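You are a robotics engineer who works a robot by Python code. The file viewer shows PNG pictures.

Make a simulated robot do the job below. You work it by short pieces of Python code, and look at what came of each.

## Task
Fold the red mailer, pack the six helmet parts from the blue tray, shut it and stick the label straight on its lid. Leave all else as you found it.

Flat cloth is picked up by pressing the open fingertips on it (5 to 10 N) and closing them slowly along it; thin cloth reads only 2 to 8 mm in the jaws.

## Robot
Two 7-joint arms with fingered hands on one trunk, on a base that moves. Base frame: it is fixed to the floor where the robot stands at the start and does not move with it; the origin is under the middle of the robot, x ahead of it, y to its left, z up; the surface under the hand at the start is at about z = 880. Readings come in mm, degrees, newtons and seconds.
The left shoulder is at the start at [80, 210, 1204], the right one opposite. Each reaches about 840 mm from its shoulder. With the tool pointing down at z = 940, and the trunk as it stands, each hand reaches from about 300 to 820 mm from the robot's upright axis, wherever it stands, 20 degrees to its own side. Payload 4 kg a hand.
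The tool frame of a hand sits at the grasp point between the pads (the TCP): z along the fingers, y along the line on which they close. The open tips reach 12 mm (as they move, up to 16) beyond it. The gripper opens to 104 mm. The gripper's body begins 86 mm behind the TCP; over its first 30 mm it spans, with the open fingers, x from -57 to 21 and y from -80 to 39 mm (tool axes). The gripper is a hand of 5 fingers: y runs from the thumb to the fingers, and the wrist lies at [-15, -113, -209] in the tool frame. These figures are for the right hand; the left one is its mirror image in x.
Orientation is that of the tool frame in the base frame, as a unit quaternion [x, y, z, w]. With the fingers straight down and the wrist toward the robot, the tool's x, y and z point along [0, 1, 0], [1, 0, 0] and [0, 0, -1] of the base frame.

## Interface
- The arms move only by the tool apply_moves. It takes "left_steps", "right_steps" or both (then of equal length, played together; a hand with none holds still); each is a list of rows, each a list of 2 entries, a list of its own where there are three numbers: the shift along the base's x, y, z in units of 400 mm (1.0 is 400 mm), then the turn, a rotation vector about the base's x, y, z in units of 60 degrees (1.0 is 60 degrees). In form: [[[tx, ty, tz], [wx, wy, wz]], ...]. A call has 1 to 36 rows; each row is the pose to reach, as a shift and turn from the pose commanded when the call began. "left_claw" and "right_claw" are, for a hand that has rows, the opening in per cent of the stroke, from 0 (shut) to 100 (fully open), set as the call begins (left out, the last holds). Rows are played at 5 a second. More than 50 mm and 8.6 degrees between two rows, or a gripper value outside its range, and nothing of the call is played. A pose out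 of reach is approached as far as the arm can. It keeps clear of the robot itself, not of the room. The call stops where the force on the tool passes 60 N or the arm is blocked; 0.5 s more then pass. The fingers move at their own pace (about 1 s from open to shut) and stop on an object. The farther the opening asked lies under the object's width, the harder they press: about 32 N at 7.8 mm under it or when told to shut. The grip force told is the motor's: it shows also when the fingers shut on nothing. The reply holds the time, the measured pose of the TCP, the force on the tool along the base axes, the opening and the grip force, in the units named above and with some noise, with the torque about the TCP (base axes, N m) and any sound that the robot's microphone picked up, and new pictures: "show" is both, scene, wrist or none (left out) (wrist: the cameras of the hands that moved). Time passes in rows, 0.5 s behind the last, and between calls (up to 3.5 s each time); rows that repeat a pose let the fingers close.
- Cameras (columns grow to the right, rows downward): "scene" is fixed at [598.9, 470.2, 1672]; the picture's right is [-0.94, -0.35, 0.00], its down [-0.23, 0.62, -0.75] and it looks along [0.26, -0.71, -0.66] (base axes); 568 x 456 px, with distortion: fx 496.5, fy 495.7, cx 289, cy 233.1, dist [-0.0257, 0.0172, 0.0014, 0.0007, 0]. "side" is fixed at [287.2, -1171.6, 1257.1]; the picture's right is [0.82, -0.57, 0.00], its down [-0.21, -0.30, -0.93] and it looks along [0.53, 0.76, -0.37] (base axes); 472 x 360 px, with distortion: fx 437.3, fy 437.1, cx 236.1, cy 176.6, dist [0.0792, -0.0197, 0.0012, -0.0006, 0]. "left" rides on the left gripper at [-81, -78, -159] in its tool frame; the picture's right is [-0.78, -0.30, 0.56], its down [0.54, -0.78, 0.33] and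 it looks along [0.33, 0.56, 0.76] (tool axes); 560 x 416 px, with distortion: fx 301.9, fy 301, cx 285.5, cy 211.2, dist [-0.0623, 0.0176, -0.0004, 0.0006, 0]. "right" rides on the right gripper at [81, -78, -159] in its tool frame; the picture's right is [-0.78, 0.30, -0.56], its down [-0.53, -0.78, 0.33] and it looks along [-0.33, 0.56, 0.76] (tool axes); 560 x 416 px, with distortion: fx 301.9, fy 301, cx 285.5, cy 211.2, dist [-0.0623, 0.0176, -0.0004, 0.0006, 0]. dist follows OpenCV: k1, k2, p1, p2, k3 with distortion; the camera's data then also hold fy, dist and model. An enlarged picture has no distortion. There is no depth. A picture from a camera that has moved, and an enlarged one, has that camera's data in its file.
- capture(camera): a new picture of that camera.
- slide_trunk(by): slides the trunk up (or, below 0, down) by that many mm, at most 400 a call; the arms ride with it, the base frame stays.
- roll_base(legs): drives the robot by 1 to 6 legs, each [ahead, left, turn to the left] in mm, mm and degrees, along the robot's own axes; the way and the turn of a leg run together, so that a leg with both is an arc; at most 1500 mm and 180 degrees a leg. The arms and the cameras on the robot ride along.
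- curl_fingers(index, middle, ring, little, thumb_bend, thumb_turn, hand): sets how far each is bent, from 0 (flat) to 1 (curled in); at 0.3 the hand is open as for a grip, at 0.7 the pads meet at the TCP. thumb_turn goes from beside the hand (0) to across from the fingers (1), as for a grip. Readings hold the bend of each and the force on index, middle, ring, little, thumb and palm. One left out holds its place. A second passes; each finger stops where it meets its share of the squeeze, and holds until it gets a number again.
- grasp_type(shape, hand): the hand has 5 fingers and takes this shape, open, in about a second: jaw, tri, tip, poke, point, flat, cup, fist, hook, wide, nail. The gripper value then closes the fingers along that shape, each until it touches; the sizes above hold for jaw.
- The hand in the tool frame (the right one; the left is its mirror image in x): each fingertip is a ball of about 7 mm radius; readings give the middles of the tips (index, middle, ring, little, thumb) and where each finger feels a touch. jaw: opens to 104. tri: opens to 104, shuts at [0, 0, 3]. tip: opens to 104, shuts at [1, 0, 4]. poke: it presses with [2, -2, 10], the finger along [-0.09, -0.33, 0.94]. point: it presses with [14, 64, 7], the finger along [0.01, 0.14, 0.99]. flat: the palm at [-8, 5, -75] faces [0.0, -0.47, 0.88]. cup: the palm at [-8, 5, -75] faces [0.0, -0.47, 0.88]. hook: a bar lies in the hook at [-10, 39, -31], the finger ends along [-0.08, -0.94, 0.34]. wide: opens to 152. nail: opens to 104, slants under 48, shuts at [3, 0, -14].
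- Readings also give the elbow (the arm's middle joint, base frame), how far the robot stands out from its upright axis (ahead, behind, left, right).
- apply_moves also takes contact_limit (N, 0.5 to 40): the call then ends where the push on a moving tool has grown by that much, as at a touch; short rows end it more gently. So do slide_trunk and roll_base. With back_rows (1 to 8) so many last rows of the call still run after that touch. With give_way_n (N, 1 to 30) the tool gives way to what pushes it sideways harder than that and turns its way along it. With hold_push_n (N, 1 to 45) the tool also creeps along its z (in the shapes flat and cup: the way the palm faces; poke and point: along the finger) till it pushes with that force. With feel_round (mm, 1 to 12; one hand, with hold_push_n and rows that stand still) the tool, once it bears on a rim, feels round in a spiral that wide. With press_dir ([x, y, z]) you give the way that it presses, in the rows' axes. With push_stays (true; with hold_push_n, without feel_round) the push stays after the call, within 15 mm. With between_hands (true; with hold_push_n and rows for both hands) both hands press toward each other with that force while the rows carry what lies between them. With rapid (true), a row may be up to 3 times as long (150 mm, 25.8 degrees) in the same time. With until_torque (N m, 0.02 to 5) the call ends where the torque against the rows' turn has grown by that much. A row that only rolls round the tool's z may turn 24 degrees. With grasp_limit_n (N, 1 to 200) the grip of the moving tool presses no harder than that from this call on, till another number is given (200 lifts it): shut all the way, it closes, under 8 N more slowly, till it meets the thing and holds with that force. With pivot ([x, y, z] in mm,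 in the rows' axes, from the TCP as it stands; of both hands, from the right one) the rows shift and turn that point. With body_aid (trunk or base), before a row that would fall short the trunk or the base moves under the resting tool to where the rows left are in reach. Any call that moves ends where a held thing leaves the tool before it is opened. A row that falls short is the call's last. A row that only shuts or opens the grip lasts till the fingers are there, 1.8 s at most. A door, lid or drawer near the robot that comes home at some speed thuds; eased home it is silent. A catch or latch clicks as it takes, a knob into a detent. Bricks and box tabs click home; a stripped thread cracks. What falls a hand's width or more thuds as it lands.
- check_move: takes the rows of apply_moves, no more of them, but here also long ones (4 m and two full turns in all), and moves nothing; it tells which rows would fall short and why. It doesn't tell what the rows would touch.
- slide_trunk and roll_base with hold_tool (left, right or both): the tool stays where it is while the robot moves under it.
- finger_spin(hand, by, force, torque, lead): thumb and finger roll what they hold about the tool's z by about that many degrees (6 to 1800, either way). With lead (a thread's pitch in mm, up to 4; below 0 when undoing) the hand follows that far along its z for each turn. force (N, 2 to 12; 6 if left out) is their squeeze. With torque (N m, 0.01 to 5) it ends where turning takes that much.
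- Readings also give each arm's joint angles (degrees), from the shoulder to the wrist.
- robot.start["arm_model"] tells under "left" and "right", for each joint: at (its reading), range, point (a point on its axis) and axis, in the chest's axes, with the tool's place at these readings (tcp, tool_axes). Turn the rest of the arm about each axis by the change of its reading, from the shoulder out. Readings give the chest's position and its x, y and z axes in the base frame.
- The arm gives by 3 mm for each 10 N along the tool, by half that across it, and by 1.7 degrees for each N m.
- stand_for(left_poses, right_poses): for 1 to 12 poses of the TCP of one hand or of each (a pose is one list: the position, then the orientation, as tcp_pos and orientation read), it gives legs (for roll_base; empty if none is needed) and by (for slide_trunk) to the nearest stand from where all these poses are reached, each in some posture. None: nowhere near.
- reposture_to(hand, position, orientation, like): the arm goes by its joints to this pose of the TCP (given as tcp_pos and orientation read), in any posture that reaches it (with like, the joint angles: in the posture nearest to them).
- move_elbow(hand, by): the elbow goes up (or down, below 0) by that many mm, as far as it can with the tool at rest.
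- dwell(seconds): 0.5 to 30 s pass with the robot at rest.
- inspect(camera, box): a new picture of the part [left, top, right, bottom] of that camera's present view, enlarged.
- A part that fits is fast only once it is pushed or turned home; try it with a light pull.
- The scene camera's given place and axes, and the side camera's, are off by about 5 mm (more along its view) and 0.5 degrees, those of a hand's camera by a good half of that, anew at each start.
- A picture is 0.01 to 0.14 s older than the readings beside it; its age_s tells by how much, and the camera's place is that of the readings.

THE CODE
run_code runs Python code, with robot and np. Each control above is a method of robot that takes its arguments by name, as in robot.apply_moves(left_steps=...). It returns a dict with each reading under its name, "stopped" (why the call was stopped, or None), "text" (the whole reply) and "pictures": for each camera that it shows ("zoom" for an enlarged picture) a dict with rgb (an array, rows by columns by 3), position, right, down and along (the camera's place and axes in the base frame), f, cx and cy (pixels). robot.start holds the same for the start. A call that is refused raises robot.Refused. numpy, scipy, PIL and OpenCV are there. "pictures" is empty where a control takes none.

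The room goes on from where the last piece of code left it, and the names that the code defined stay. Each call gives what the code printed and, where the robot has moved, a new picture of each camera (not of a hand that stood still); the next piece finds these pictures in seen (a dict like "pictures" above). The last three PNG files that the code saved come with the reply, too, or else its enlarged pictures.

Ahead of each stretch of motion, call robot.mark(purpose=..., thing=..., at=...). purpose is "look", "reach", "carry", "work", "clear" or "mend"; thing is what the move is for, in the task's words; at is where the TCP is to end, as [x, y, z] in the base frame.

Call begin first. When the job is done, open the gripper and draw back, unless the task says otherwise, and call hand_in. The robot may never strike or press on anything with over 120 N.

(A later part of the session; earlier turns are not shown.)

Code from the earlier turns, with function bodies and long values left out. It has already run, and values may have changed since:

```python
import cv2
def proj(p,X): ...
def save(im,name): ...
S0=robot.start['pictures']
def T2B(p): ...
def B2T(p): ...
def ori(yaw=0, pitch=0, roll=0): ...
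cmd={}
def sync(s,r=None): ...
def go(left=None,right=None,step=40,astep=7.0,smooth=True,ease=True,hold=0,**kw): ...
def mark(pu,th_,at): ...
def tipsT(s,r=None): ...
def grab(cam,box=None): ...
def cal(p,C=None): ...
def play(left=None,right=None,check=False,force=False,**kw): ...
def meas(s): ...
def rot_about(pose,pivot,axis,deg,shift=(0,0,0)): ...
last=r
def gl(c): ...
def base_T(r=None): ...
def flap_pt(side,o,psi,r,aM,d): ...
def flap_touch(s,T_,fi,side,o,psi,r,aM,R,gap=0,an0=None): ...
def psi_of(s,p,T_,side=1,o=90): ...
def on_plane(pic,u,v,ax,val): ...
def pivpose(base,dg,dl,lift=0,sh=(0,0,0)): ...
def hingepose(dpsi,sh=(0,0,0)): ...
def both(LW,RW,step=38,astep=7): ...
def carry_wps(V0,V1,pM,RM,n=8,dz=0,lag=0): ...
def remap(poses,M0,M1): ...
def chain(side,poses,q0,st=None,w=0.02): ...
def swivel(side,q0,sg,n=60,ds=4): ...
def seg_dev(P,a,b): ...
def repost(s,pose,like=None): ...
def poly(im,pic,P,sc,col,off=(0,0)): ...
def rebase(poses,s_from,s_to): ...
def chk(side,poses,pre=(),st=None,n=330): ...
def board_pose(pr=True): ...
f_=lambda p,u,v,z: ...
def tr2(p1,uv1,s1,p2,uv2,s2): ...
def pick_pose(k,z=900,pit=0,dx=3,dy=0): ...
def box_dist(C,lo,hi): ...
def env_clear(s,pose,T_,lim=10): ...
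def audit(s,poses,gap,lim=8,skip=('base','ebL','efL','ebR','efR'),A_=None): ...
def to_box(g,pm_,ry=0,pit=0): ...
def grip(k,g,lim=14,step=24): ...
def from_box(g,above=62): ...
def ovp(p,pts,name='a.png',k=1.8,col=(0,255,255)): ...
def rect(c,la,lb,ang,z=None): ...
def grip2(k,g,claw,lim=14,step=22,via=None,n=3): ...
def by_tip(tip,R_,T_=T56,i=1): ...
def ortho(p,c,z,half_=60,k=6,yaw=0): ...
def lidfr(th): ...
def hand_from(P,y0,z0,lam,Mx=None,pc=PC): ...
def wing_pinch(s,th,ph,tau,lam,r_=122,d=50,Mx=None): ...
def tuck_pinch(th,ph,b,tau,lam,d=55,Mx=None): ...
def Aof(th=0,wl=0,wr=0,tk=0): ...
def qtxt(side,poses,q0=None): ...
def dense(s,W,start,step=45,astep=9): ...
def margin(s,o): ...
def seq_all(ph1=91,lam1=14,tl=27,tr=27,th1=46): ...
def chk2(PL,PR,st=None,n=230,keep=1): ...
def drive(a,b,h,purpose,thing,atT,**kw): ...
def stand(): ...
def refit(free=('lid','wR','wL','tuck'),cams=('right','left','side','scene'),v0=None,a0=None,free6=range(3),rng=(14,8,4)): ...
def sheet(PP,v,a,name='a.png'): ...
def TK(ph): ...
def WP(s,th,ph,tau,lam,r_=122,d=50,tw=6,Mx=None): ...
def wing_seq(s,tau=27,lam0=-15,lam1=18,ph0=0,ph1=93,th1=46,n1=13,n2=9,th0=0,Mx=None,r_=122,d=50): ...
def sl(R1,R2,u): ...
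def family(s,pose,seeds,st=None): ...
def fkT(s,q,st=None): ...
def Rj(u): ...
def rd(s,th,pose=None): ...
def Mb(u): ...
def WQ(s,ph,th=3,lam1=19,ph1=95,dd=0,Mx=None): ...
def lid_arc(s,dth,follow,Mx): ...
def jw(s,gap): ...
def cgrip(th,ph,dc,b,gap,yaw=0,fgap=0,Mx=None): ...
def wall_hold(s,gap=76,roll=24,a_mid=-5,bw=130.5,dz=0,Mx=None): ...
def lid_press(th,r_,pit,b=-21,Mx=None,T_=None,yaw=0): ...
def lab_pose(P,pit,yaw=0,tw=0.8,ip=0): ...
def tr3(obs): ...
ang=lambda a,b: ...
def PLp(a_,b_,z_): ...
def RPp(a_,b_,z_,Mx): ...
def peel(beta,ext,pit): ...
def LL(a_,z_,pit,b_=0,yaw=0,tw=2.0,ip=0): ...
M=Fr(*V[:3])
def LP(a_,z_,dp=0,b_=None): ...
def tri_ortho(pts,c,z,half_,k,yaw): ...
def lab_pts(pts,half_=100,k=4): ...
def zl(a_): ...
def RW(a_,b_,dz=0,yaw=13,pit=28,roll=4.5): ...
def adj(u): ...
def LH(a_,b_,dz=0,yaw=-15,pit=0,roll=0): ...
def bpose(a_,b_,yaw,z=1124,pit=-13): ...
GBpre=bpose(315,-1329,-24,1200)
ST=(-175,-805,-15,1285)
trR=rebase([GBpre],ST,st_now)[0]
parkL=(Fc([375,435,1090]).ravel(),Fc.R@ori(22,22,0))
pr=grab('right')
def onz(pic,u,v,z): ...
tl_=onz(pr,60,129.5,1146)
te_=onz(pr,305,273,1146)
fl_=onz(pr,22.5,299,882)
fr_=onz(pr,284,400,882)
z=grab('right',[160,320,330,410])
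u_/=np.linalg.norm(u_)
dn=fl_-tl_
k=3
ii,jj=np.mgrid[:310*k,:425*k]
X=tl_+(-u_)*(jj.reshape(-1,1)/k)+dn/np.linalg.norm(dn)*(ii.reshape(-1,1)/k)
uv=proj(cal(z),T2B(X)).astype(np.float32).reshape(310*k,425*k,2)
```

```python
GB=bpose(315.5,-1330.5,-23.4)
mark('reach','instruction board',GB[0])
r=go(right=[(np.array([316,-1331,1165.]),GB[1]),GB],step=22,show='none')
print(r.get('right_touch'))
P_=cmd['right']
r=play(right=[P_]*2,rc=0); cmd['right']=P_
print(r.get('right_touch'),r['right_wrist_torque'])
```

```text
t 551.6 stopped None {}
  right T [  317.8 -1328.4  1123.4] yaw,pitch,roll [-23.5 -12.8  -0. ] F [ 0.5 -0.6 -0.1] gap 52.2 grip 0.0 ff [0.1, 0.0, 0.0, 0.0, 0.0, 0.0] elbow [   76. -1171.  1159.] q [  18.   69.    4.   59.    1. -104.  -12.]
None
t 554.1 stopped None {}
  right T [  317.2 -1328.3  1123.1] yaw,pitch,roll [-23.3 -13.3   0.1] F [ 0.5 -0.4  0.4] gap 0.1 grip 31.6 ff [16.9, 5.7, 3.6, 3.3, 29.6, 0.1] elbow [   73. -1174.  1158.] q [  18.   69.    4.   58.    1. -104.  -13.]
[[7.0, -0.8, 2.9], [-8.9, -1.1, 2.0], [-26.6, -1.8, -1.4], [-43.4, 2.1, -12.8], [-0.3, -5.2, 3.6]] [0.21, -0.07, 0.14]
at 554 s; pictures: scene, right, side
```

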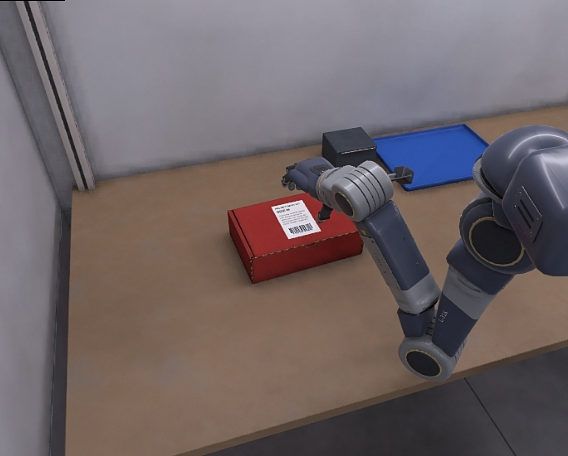

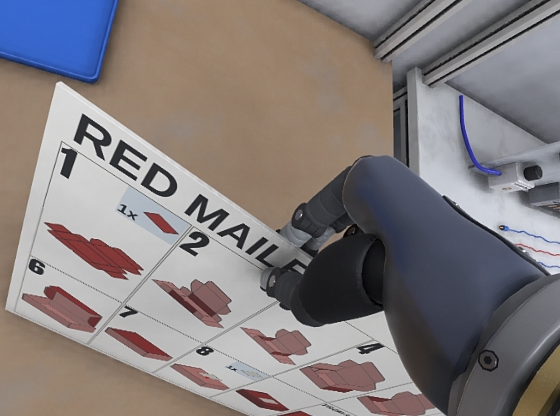

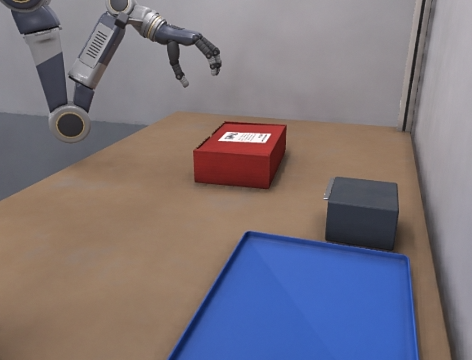

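```python
off_=cmd['right'][0]-meas('right')[0]
GM=bpose(380,-990,-18,1124)
mark('carry','instruction board',GM[0])
r=go(right=[GM],step=22)
pr=grab('right'); save(cv2.resize(pr['rgb'],None,fx=2,fy=2,interpolation=cv2.INTER_CUBIC),'a.png')
ps=grab('side'); save(np.hstack([cv2.resize(x['rgb'],None,fx=1.7,fy=1.7,interpolation=cv2.INTER_CUBIC) for x in (S0['side'],ps)]),'b.png')
```

```text
t 559.3 stopped None {}
  right T [ 382.4 -987.7 1124.7] yaw,pitch,roll [-17.7 -13.7   0.1] F [0.5 0.4 0.9] gap 0.1 grip 31.8 ff [18.9, 4.4, 5.0, 2.6, 31.1, 0.1] elbow [  110. -1013.  1138.] q [ -18.   65.   -4.   68.   -5. -111.   20.]
at 559 s; pictures: scene, right, side, a.png, b.png
```

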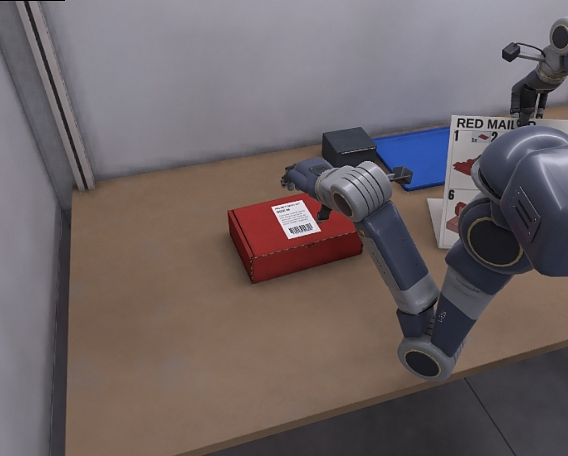

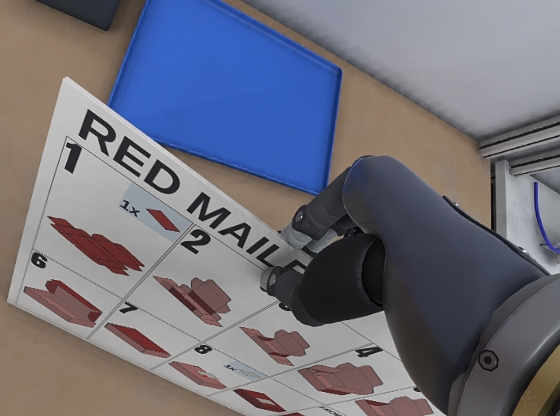

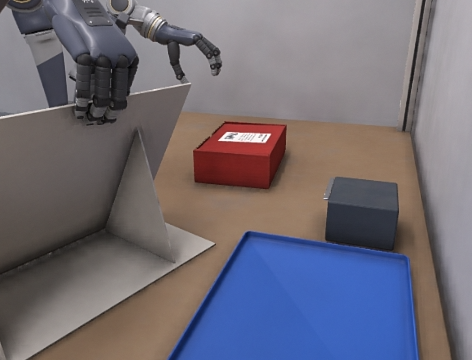

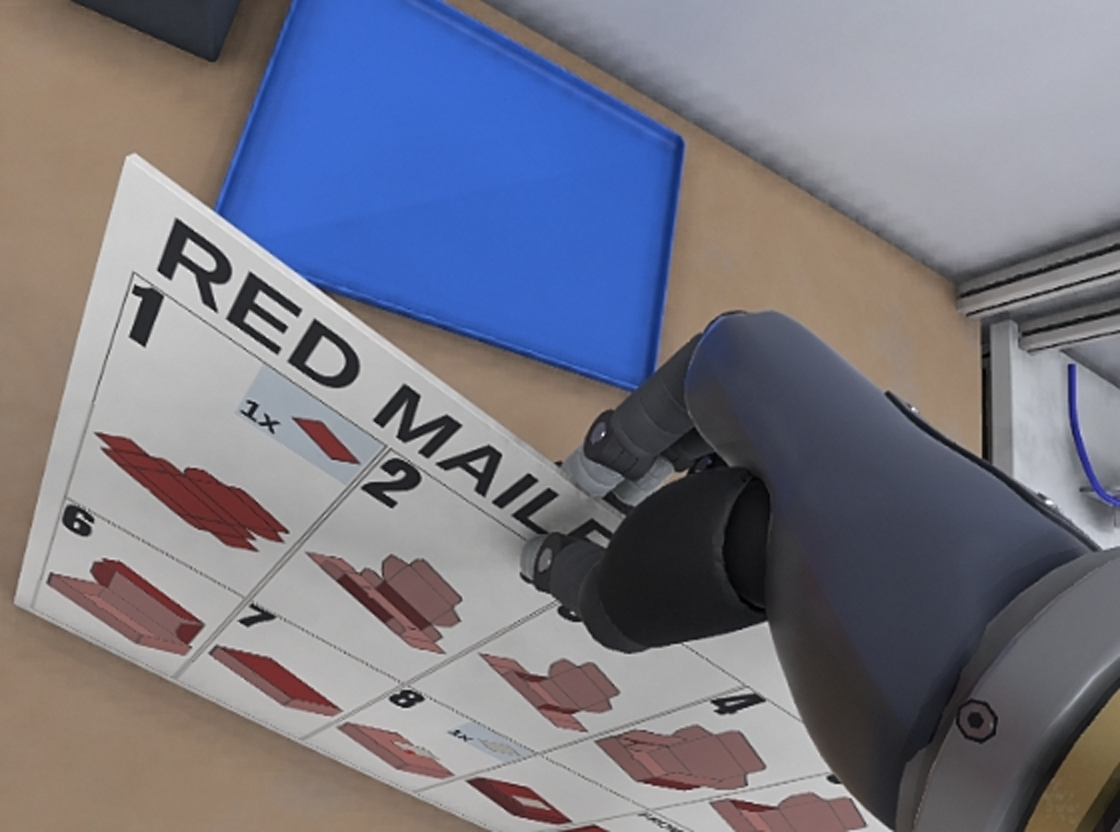

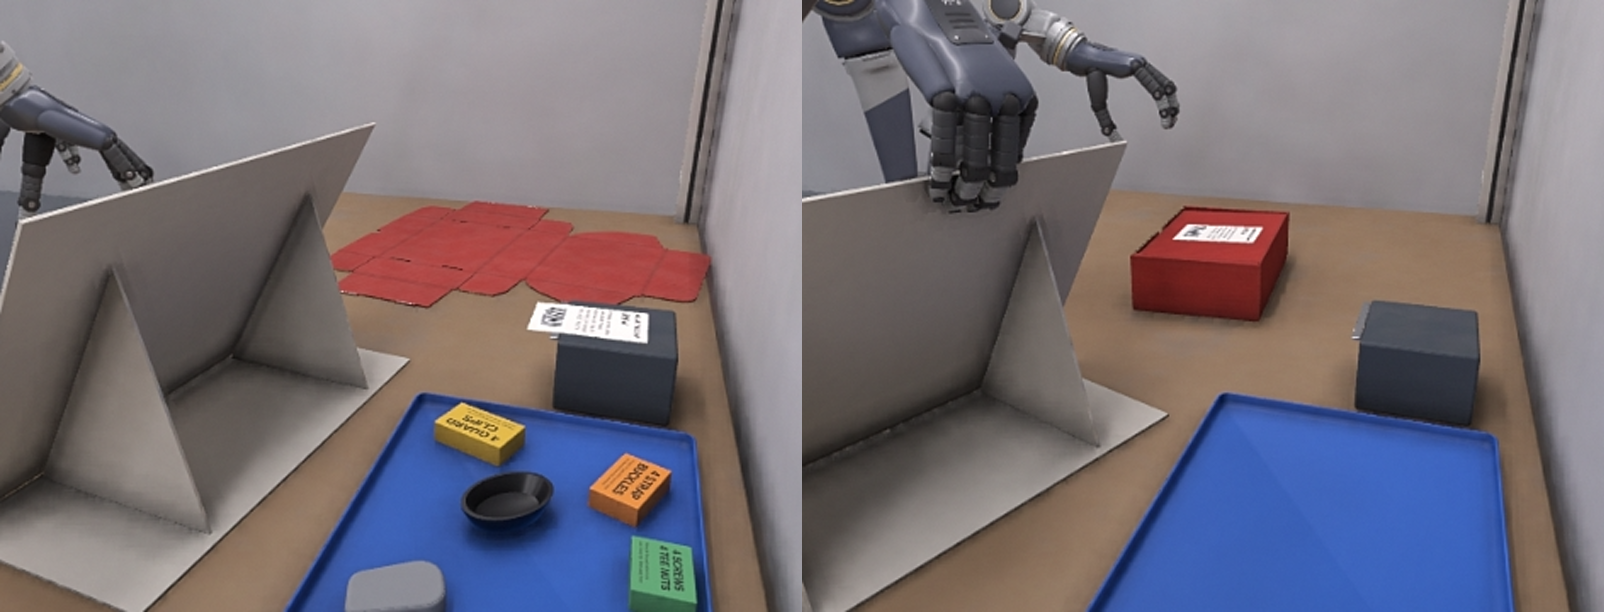

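```python
s0=dict(S0['side']); s0['cam']='side'
def up(pic,x,y,z,ox=0): return onz(pic,(x-ox+.5)/1.7-.5,(y+.5)/1.7-.5,z)
O_tl=up(s0,375,124,1146); O_tr=up(s0,20,222,1146); O_pl=up(s0,410,359,882); O_p2=up(s0,145,611,882)
N_tl=up(ps,1126,142,1146,802); N_t2=up(ps,803,198,1146,802); N_pl=up(ps,1168,413,882,802); N_p2=up(ps,843,611,882,802)
hd=lambda a_,b_: -np.degrees(np.arctan2(*(a_-b_)[[0,1]]))
print('orig',O_tl,O_tr,O_pl,hd(O_tl,O_tr),hd(O_pl,O_p2)); print('now',N_tl,N_t2,N_pl,hd(N_tl,N_t2),hd(N_pl,N_p2))
a1=onz(pr,66,77,1146); a2=onz(pr,278,229,1146); f1=onz(pr,7.5,302,882); f2=onz(pr,244,415,882); print(a1,hd(a1,a2),f1,hd(f1,f2))
dh=(hd(O_pl,O_p2)+hd(O_tl,O_tr))/2-(hd(N_pl,N_p2)+hd(N_tl,N_t2))/2
pm=meas('right'); q_=rot_about(pm,N_pl,[0,0,1],dh,shift=O_pl-N_pl); q2_=rot_about(pm,N_tl,[0,0,1],dh,shift=O_tl-N_tl); print(dh,q_[0],q2_[0])
```

```text
orig [ 447.7 -736.8 1146. ] [  384.7 -1146.2  1146. ] [ 485.3 -735.2  882. ] -8.75118228278097 -7.78538047033063
now [ 440.3 -851.  1146. ] [  332.7 -1105.4  1146. ] [ 479.5 -864.2  882. ] -22.92196320975997 -21.048302750886183
[ 444.2 -854.5 1146. ] -19.857629194613054 [ 302.9 -802.   882. ] -21.294721041549685
13.716851603767276 [ 420.3 -878.1 1124.7] [ 423.9 -883.2 1124.7]
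at 559 s; pictures: none, as the robot has not moved
```

```python
off_=cmd['right'][0]-meas('right')[0]; print(off_)
GE=bpose(421+off_[0],-880+off_[1],-4.8,1124)
mark('carry','instruction board',GE[0])
r=go(right=[GE],step=18,astep=2.2)
pr=grab('right')
ps=grab('side'); save(np.hstack([cv2.resize(x['rgb'],None,fx=1.7,fy=1.7,interpolation=cv2.INTER_CUBIC) for x in (S0['side'],ps)]),'b.png')
save(cv2.resize((S0['side']['rgb']//2+ps['rgb']//2),None,fx=2.4,fy=2.4,interpolation=cv2.INTER_CUBIC),'a.png'); print(r['right_wrist_torque'])
```

```text
[-2.4 -2.3 -0.7]
t 561.5 stopped None {}
  right T [ 417.  -879.5 1122.7] yaw,pitch,roll [ -4.3 -13.7   0.3] F [ 0.5  0.4 -0.5] gap 0.1 grip 31.8 ff [19.5, 3.7, 4.8, 1.9, 30.3, 0.1] elbow [ 122. -964. 1174.] q [ -27.   73.   -6.   50.   -2. -100.   19.]
[0.32, 0.05, 0.06]
at 562 s; pictures: scene, right, side, b.png, a.png
```

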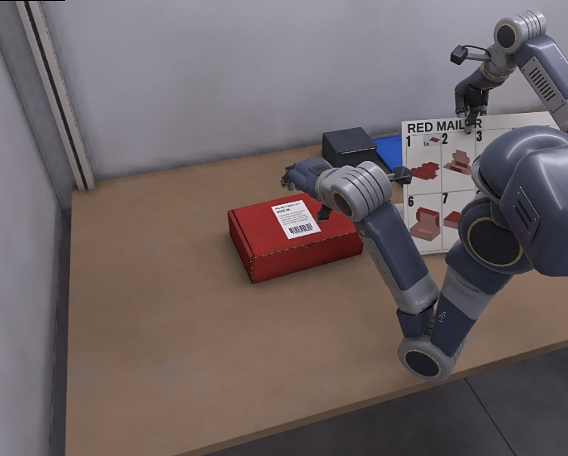

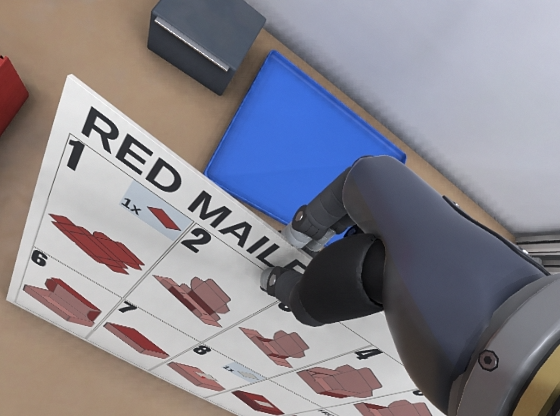

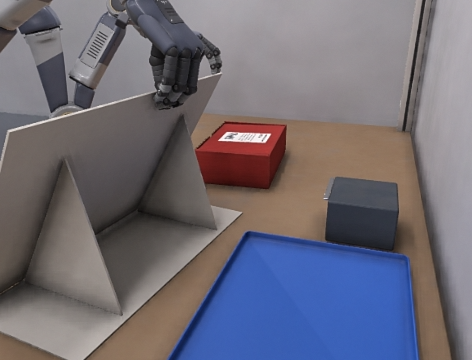

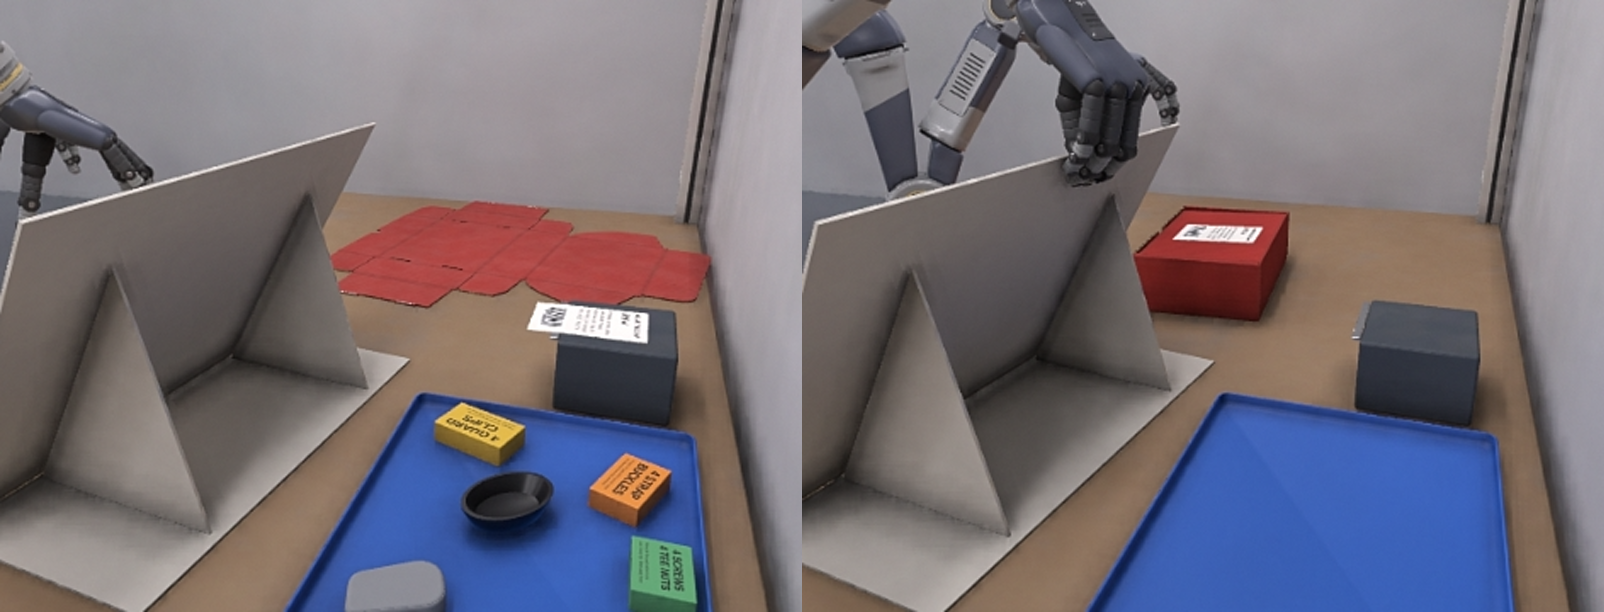

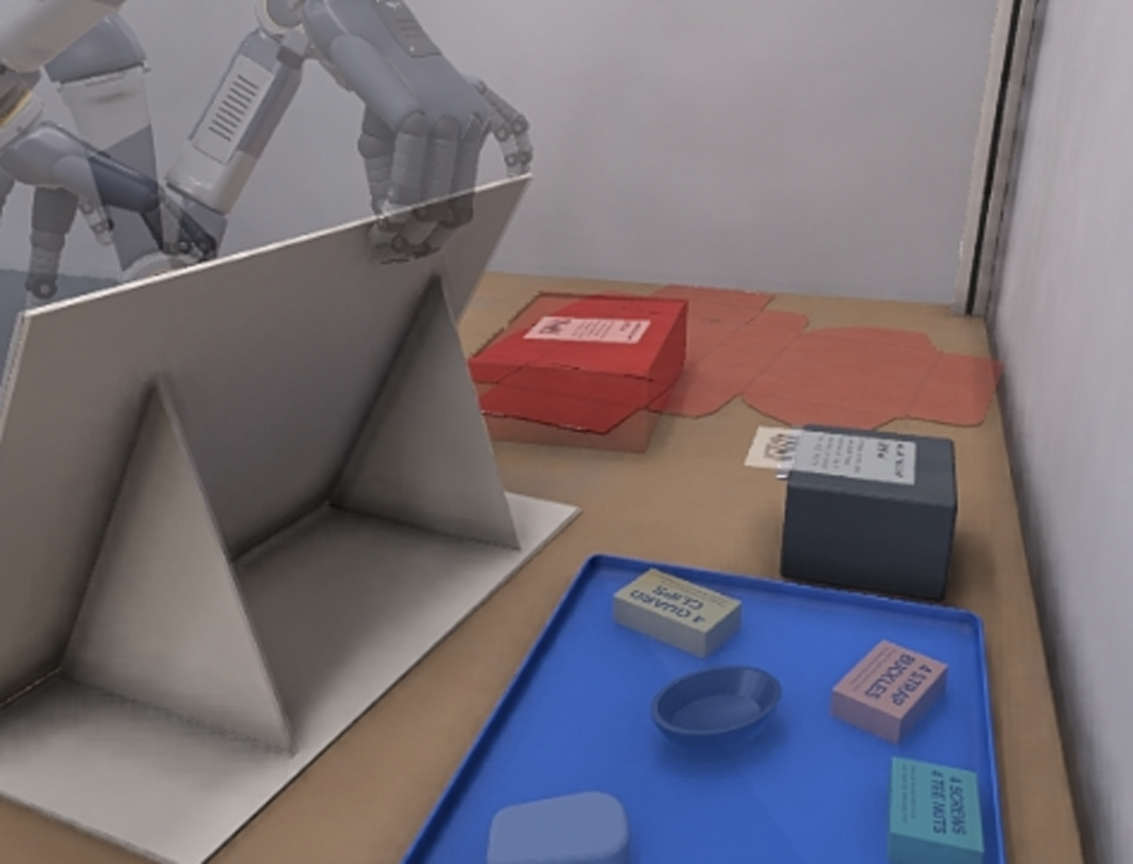

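```python
P_=cmd['right']
mark('clear','instruction board',P_[0]+[0,0,75])
r=play(right=[P_]*2,rc=60,show='none'); cmd['right']=P_
print(r.get('right_touch'))
if r['right_finger_gap']>50:
    r=go(right=[(P_[0]+[3,0,42],P_[1]),(P_[0]+[-25,-5,85],ori(-6,-4,0))],step=25)
ps=grab('side')
save(cv2.resize((S0['side']['rgb']//2+ps['rgb']//2),None,fx=2.4,fy=2.4,interpolation=cv2.INTER_CUBIC),'a.png')
print(tipsT('right').round(0),tipsT('left').round(0))
```

```text
t 563.3 stopped None {}
  right T [ 418.3 -880.  1123.4] yaw,pitch,roll [ -4.6 -13.2   0.1] F [ 0.1 -0.6  0.4] gap 62.1 grip 0.1 ff [0.0, 0.1, 0.1, 0.1, 0.0, 0.0] elbow [ 124. -969. 1174.] q [ -27.   72.   -6.   50.   -2. -100.   19.]
None
t 564.8 stopped None {}
  right T [ 393.1 -885.7 1206.6] yaw,pitch,roll [-5.9 -4.3 -0.3] F [ 0.1  0.6 -0.3] gap 62.1 grip 0.1 ff [0.0, 0.0, 0.1, 0.0, 0.0, 0.0] elbow [ 126. -966. 1186.] q [ -28.   75.   -8.   65.   -4. -109.   20.]
[[ 431. -884. 1200.]
 [ 429. -901. 1201.]
 [ 429. -917. 1204.]
 [ 430. -932. 1216.]
 [ 354. -882. 1206.]] [[ 339. -487. 1103.]
 [ 337. -468. 1103.]
 [ 336. -452. 1107.]
 [ 331. -438. 1120.]
 [ 268. -487. 1076.]]
at 565 s; pictures: scene, right, side, a.png
```

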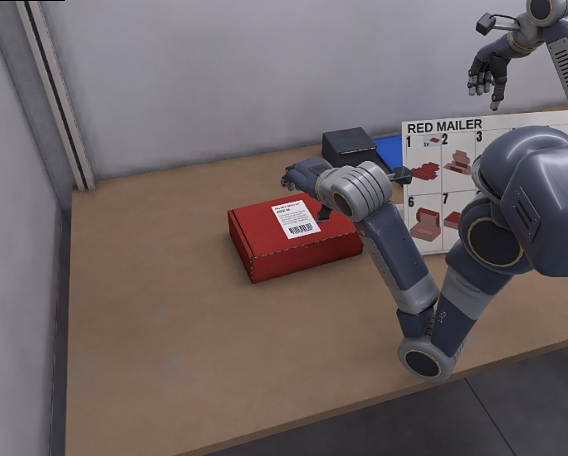

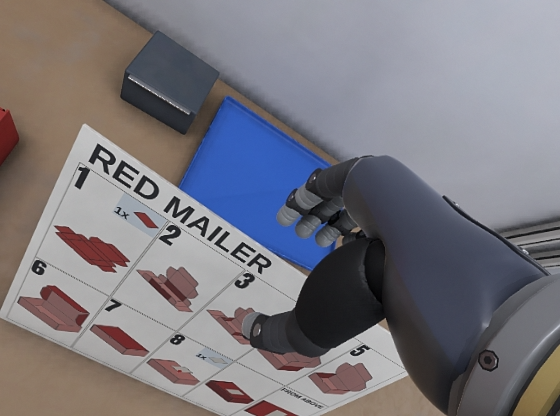

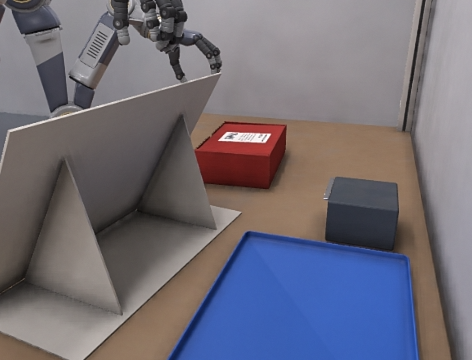

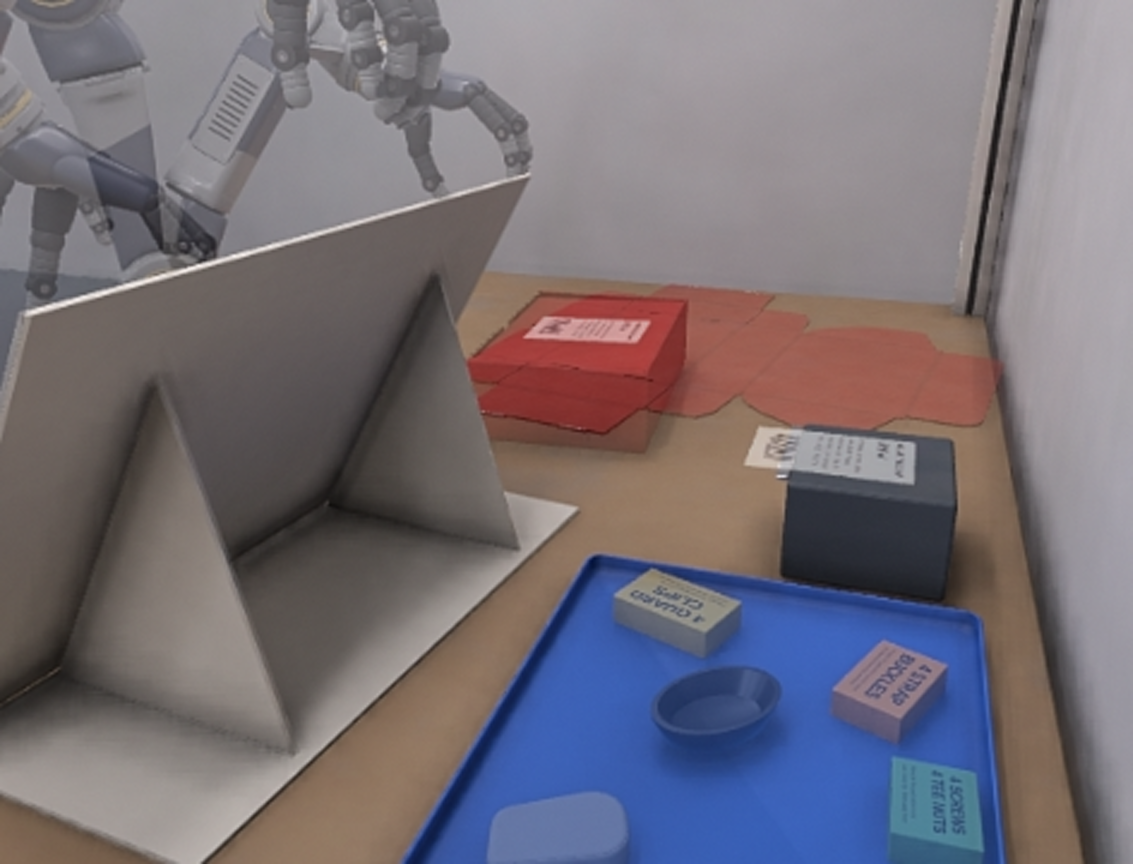

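```python
r=drive(-340,-825,-15.4,'clear','red mailer',meas('right')[0]+[-168,-25,0])
z1=grab('scene',[210,160,390,300]); z2=grab('side',[185,105,295,195]); pl=grab('left')
save(z1['rgb'],'a.png'); save(z2['rgb'],'b.png')
uv=proj(cal(pl),T2B(M([[0,0,930]]))); print(uv)
u,v=uv[0]; bx=[int(np.clip(u-110,0,340)),int(np.clip(v-85,0,250))]; z3=grab('left',[bx[0],bx[1],bx[0]+220,bx[1]+165]); save(z3['rgb'],'c.png')
```

```text
t 566.8 stopped None {}
  left T [ 134.9 -508.1 1093.5] yaw,pitch,roll [ 6.7 22.   0.1] F [ 0.4 -0.1 -1.3] gap 60.0 grip 0.1 ff [0.0, 0.1, 0.0, 0.0, 0.0, 0.0] elbow [-164. -624.  990.] q [ 46.  13.  10. 132.  27. -92. -20.]
  right T [ 227.8 -909.9 1207.3] yaw,pitch,roll [-5.8 -4.2 -0.2] F [ 0.1  0.1 -0.3] gap 62.1 grip 0.1 ff [0.0, 0.0, 0.1, 0.0, 0.0, 0.0] elbow [ -37. -991. 1185.] q [ -28.   75.   -8.   65.   -4. -109.   20.]
[-342.2 -824.4  -15.3 1285.1]
left cmd-meas [-5.  -2.8  3. ]
right cmd-meas [-5.  -2.3  2.2]
[[345.1 190.7]]
at 567 s; pictures: scene, right, left, side, a.png, b.png, c.png
```

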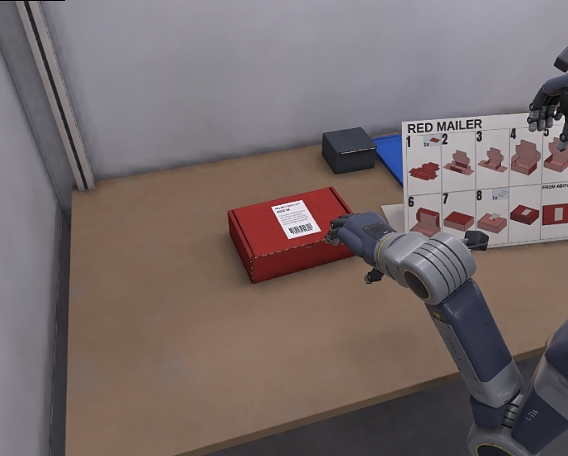

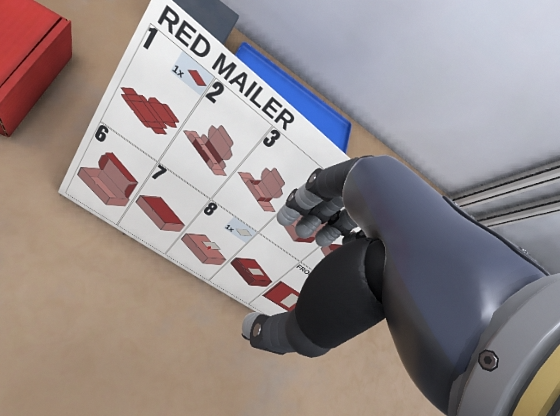

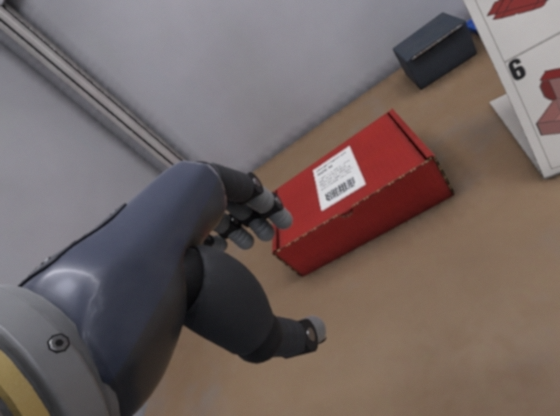

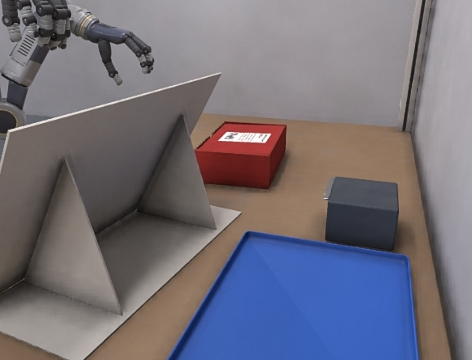

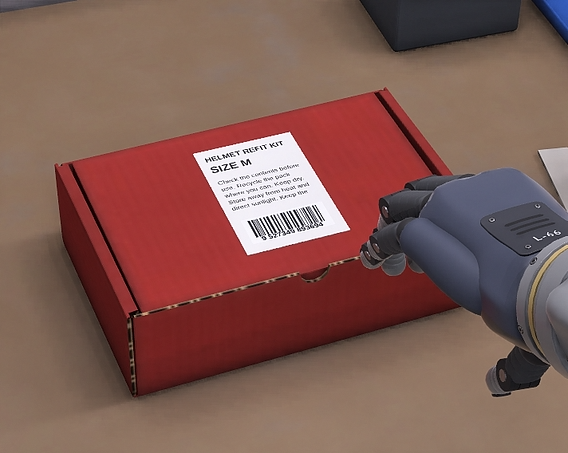

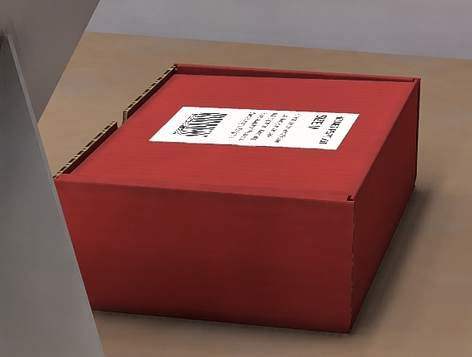

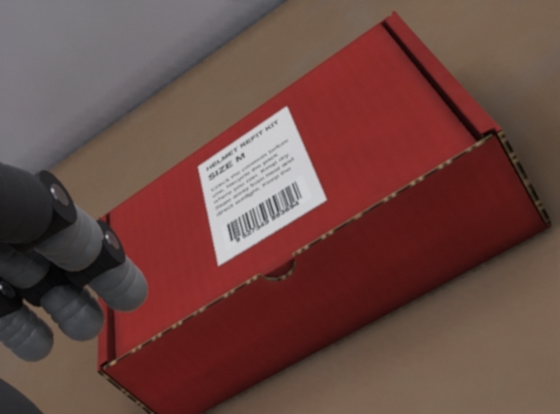

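Request:
hand_in()

```text
Handed in.
```

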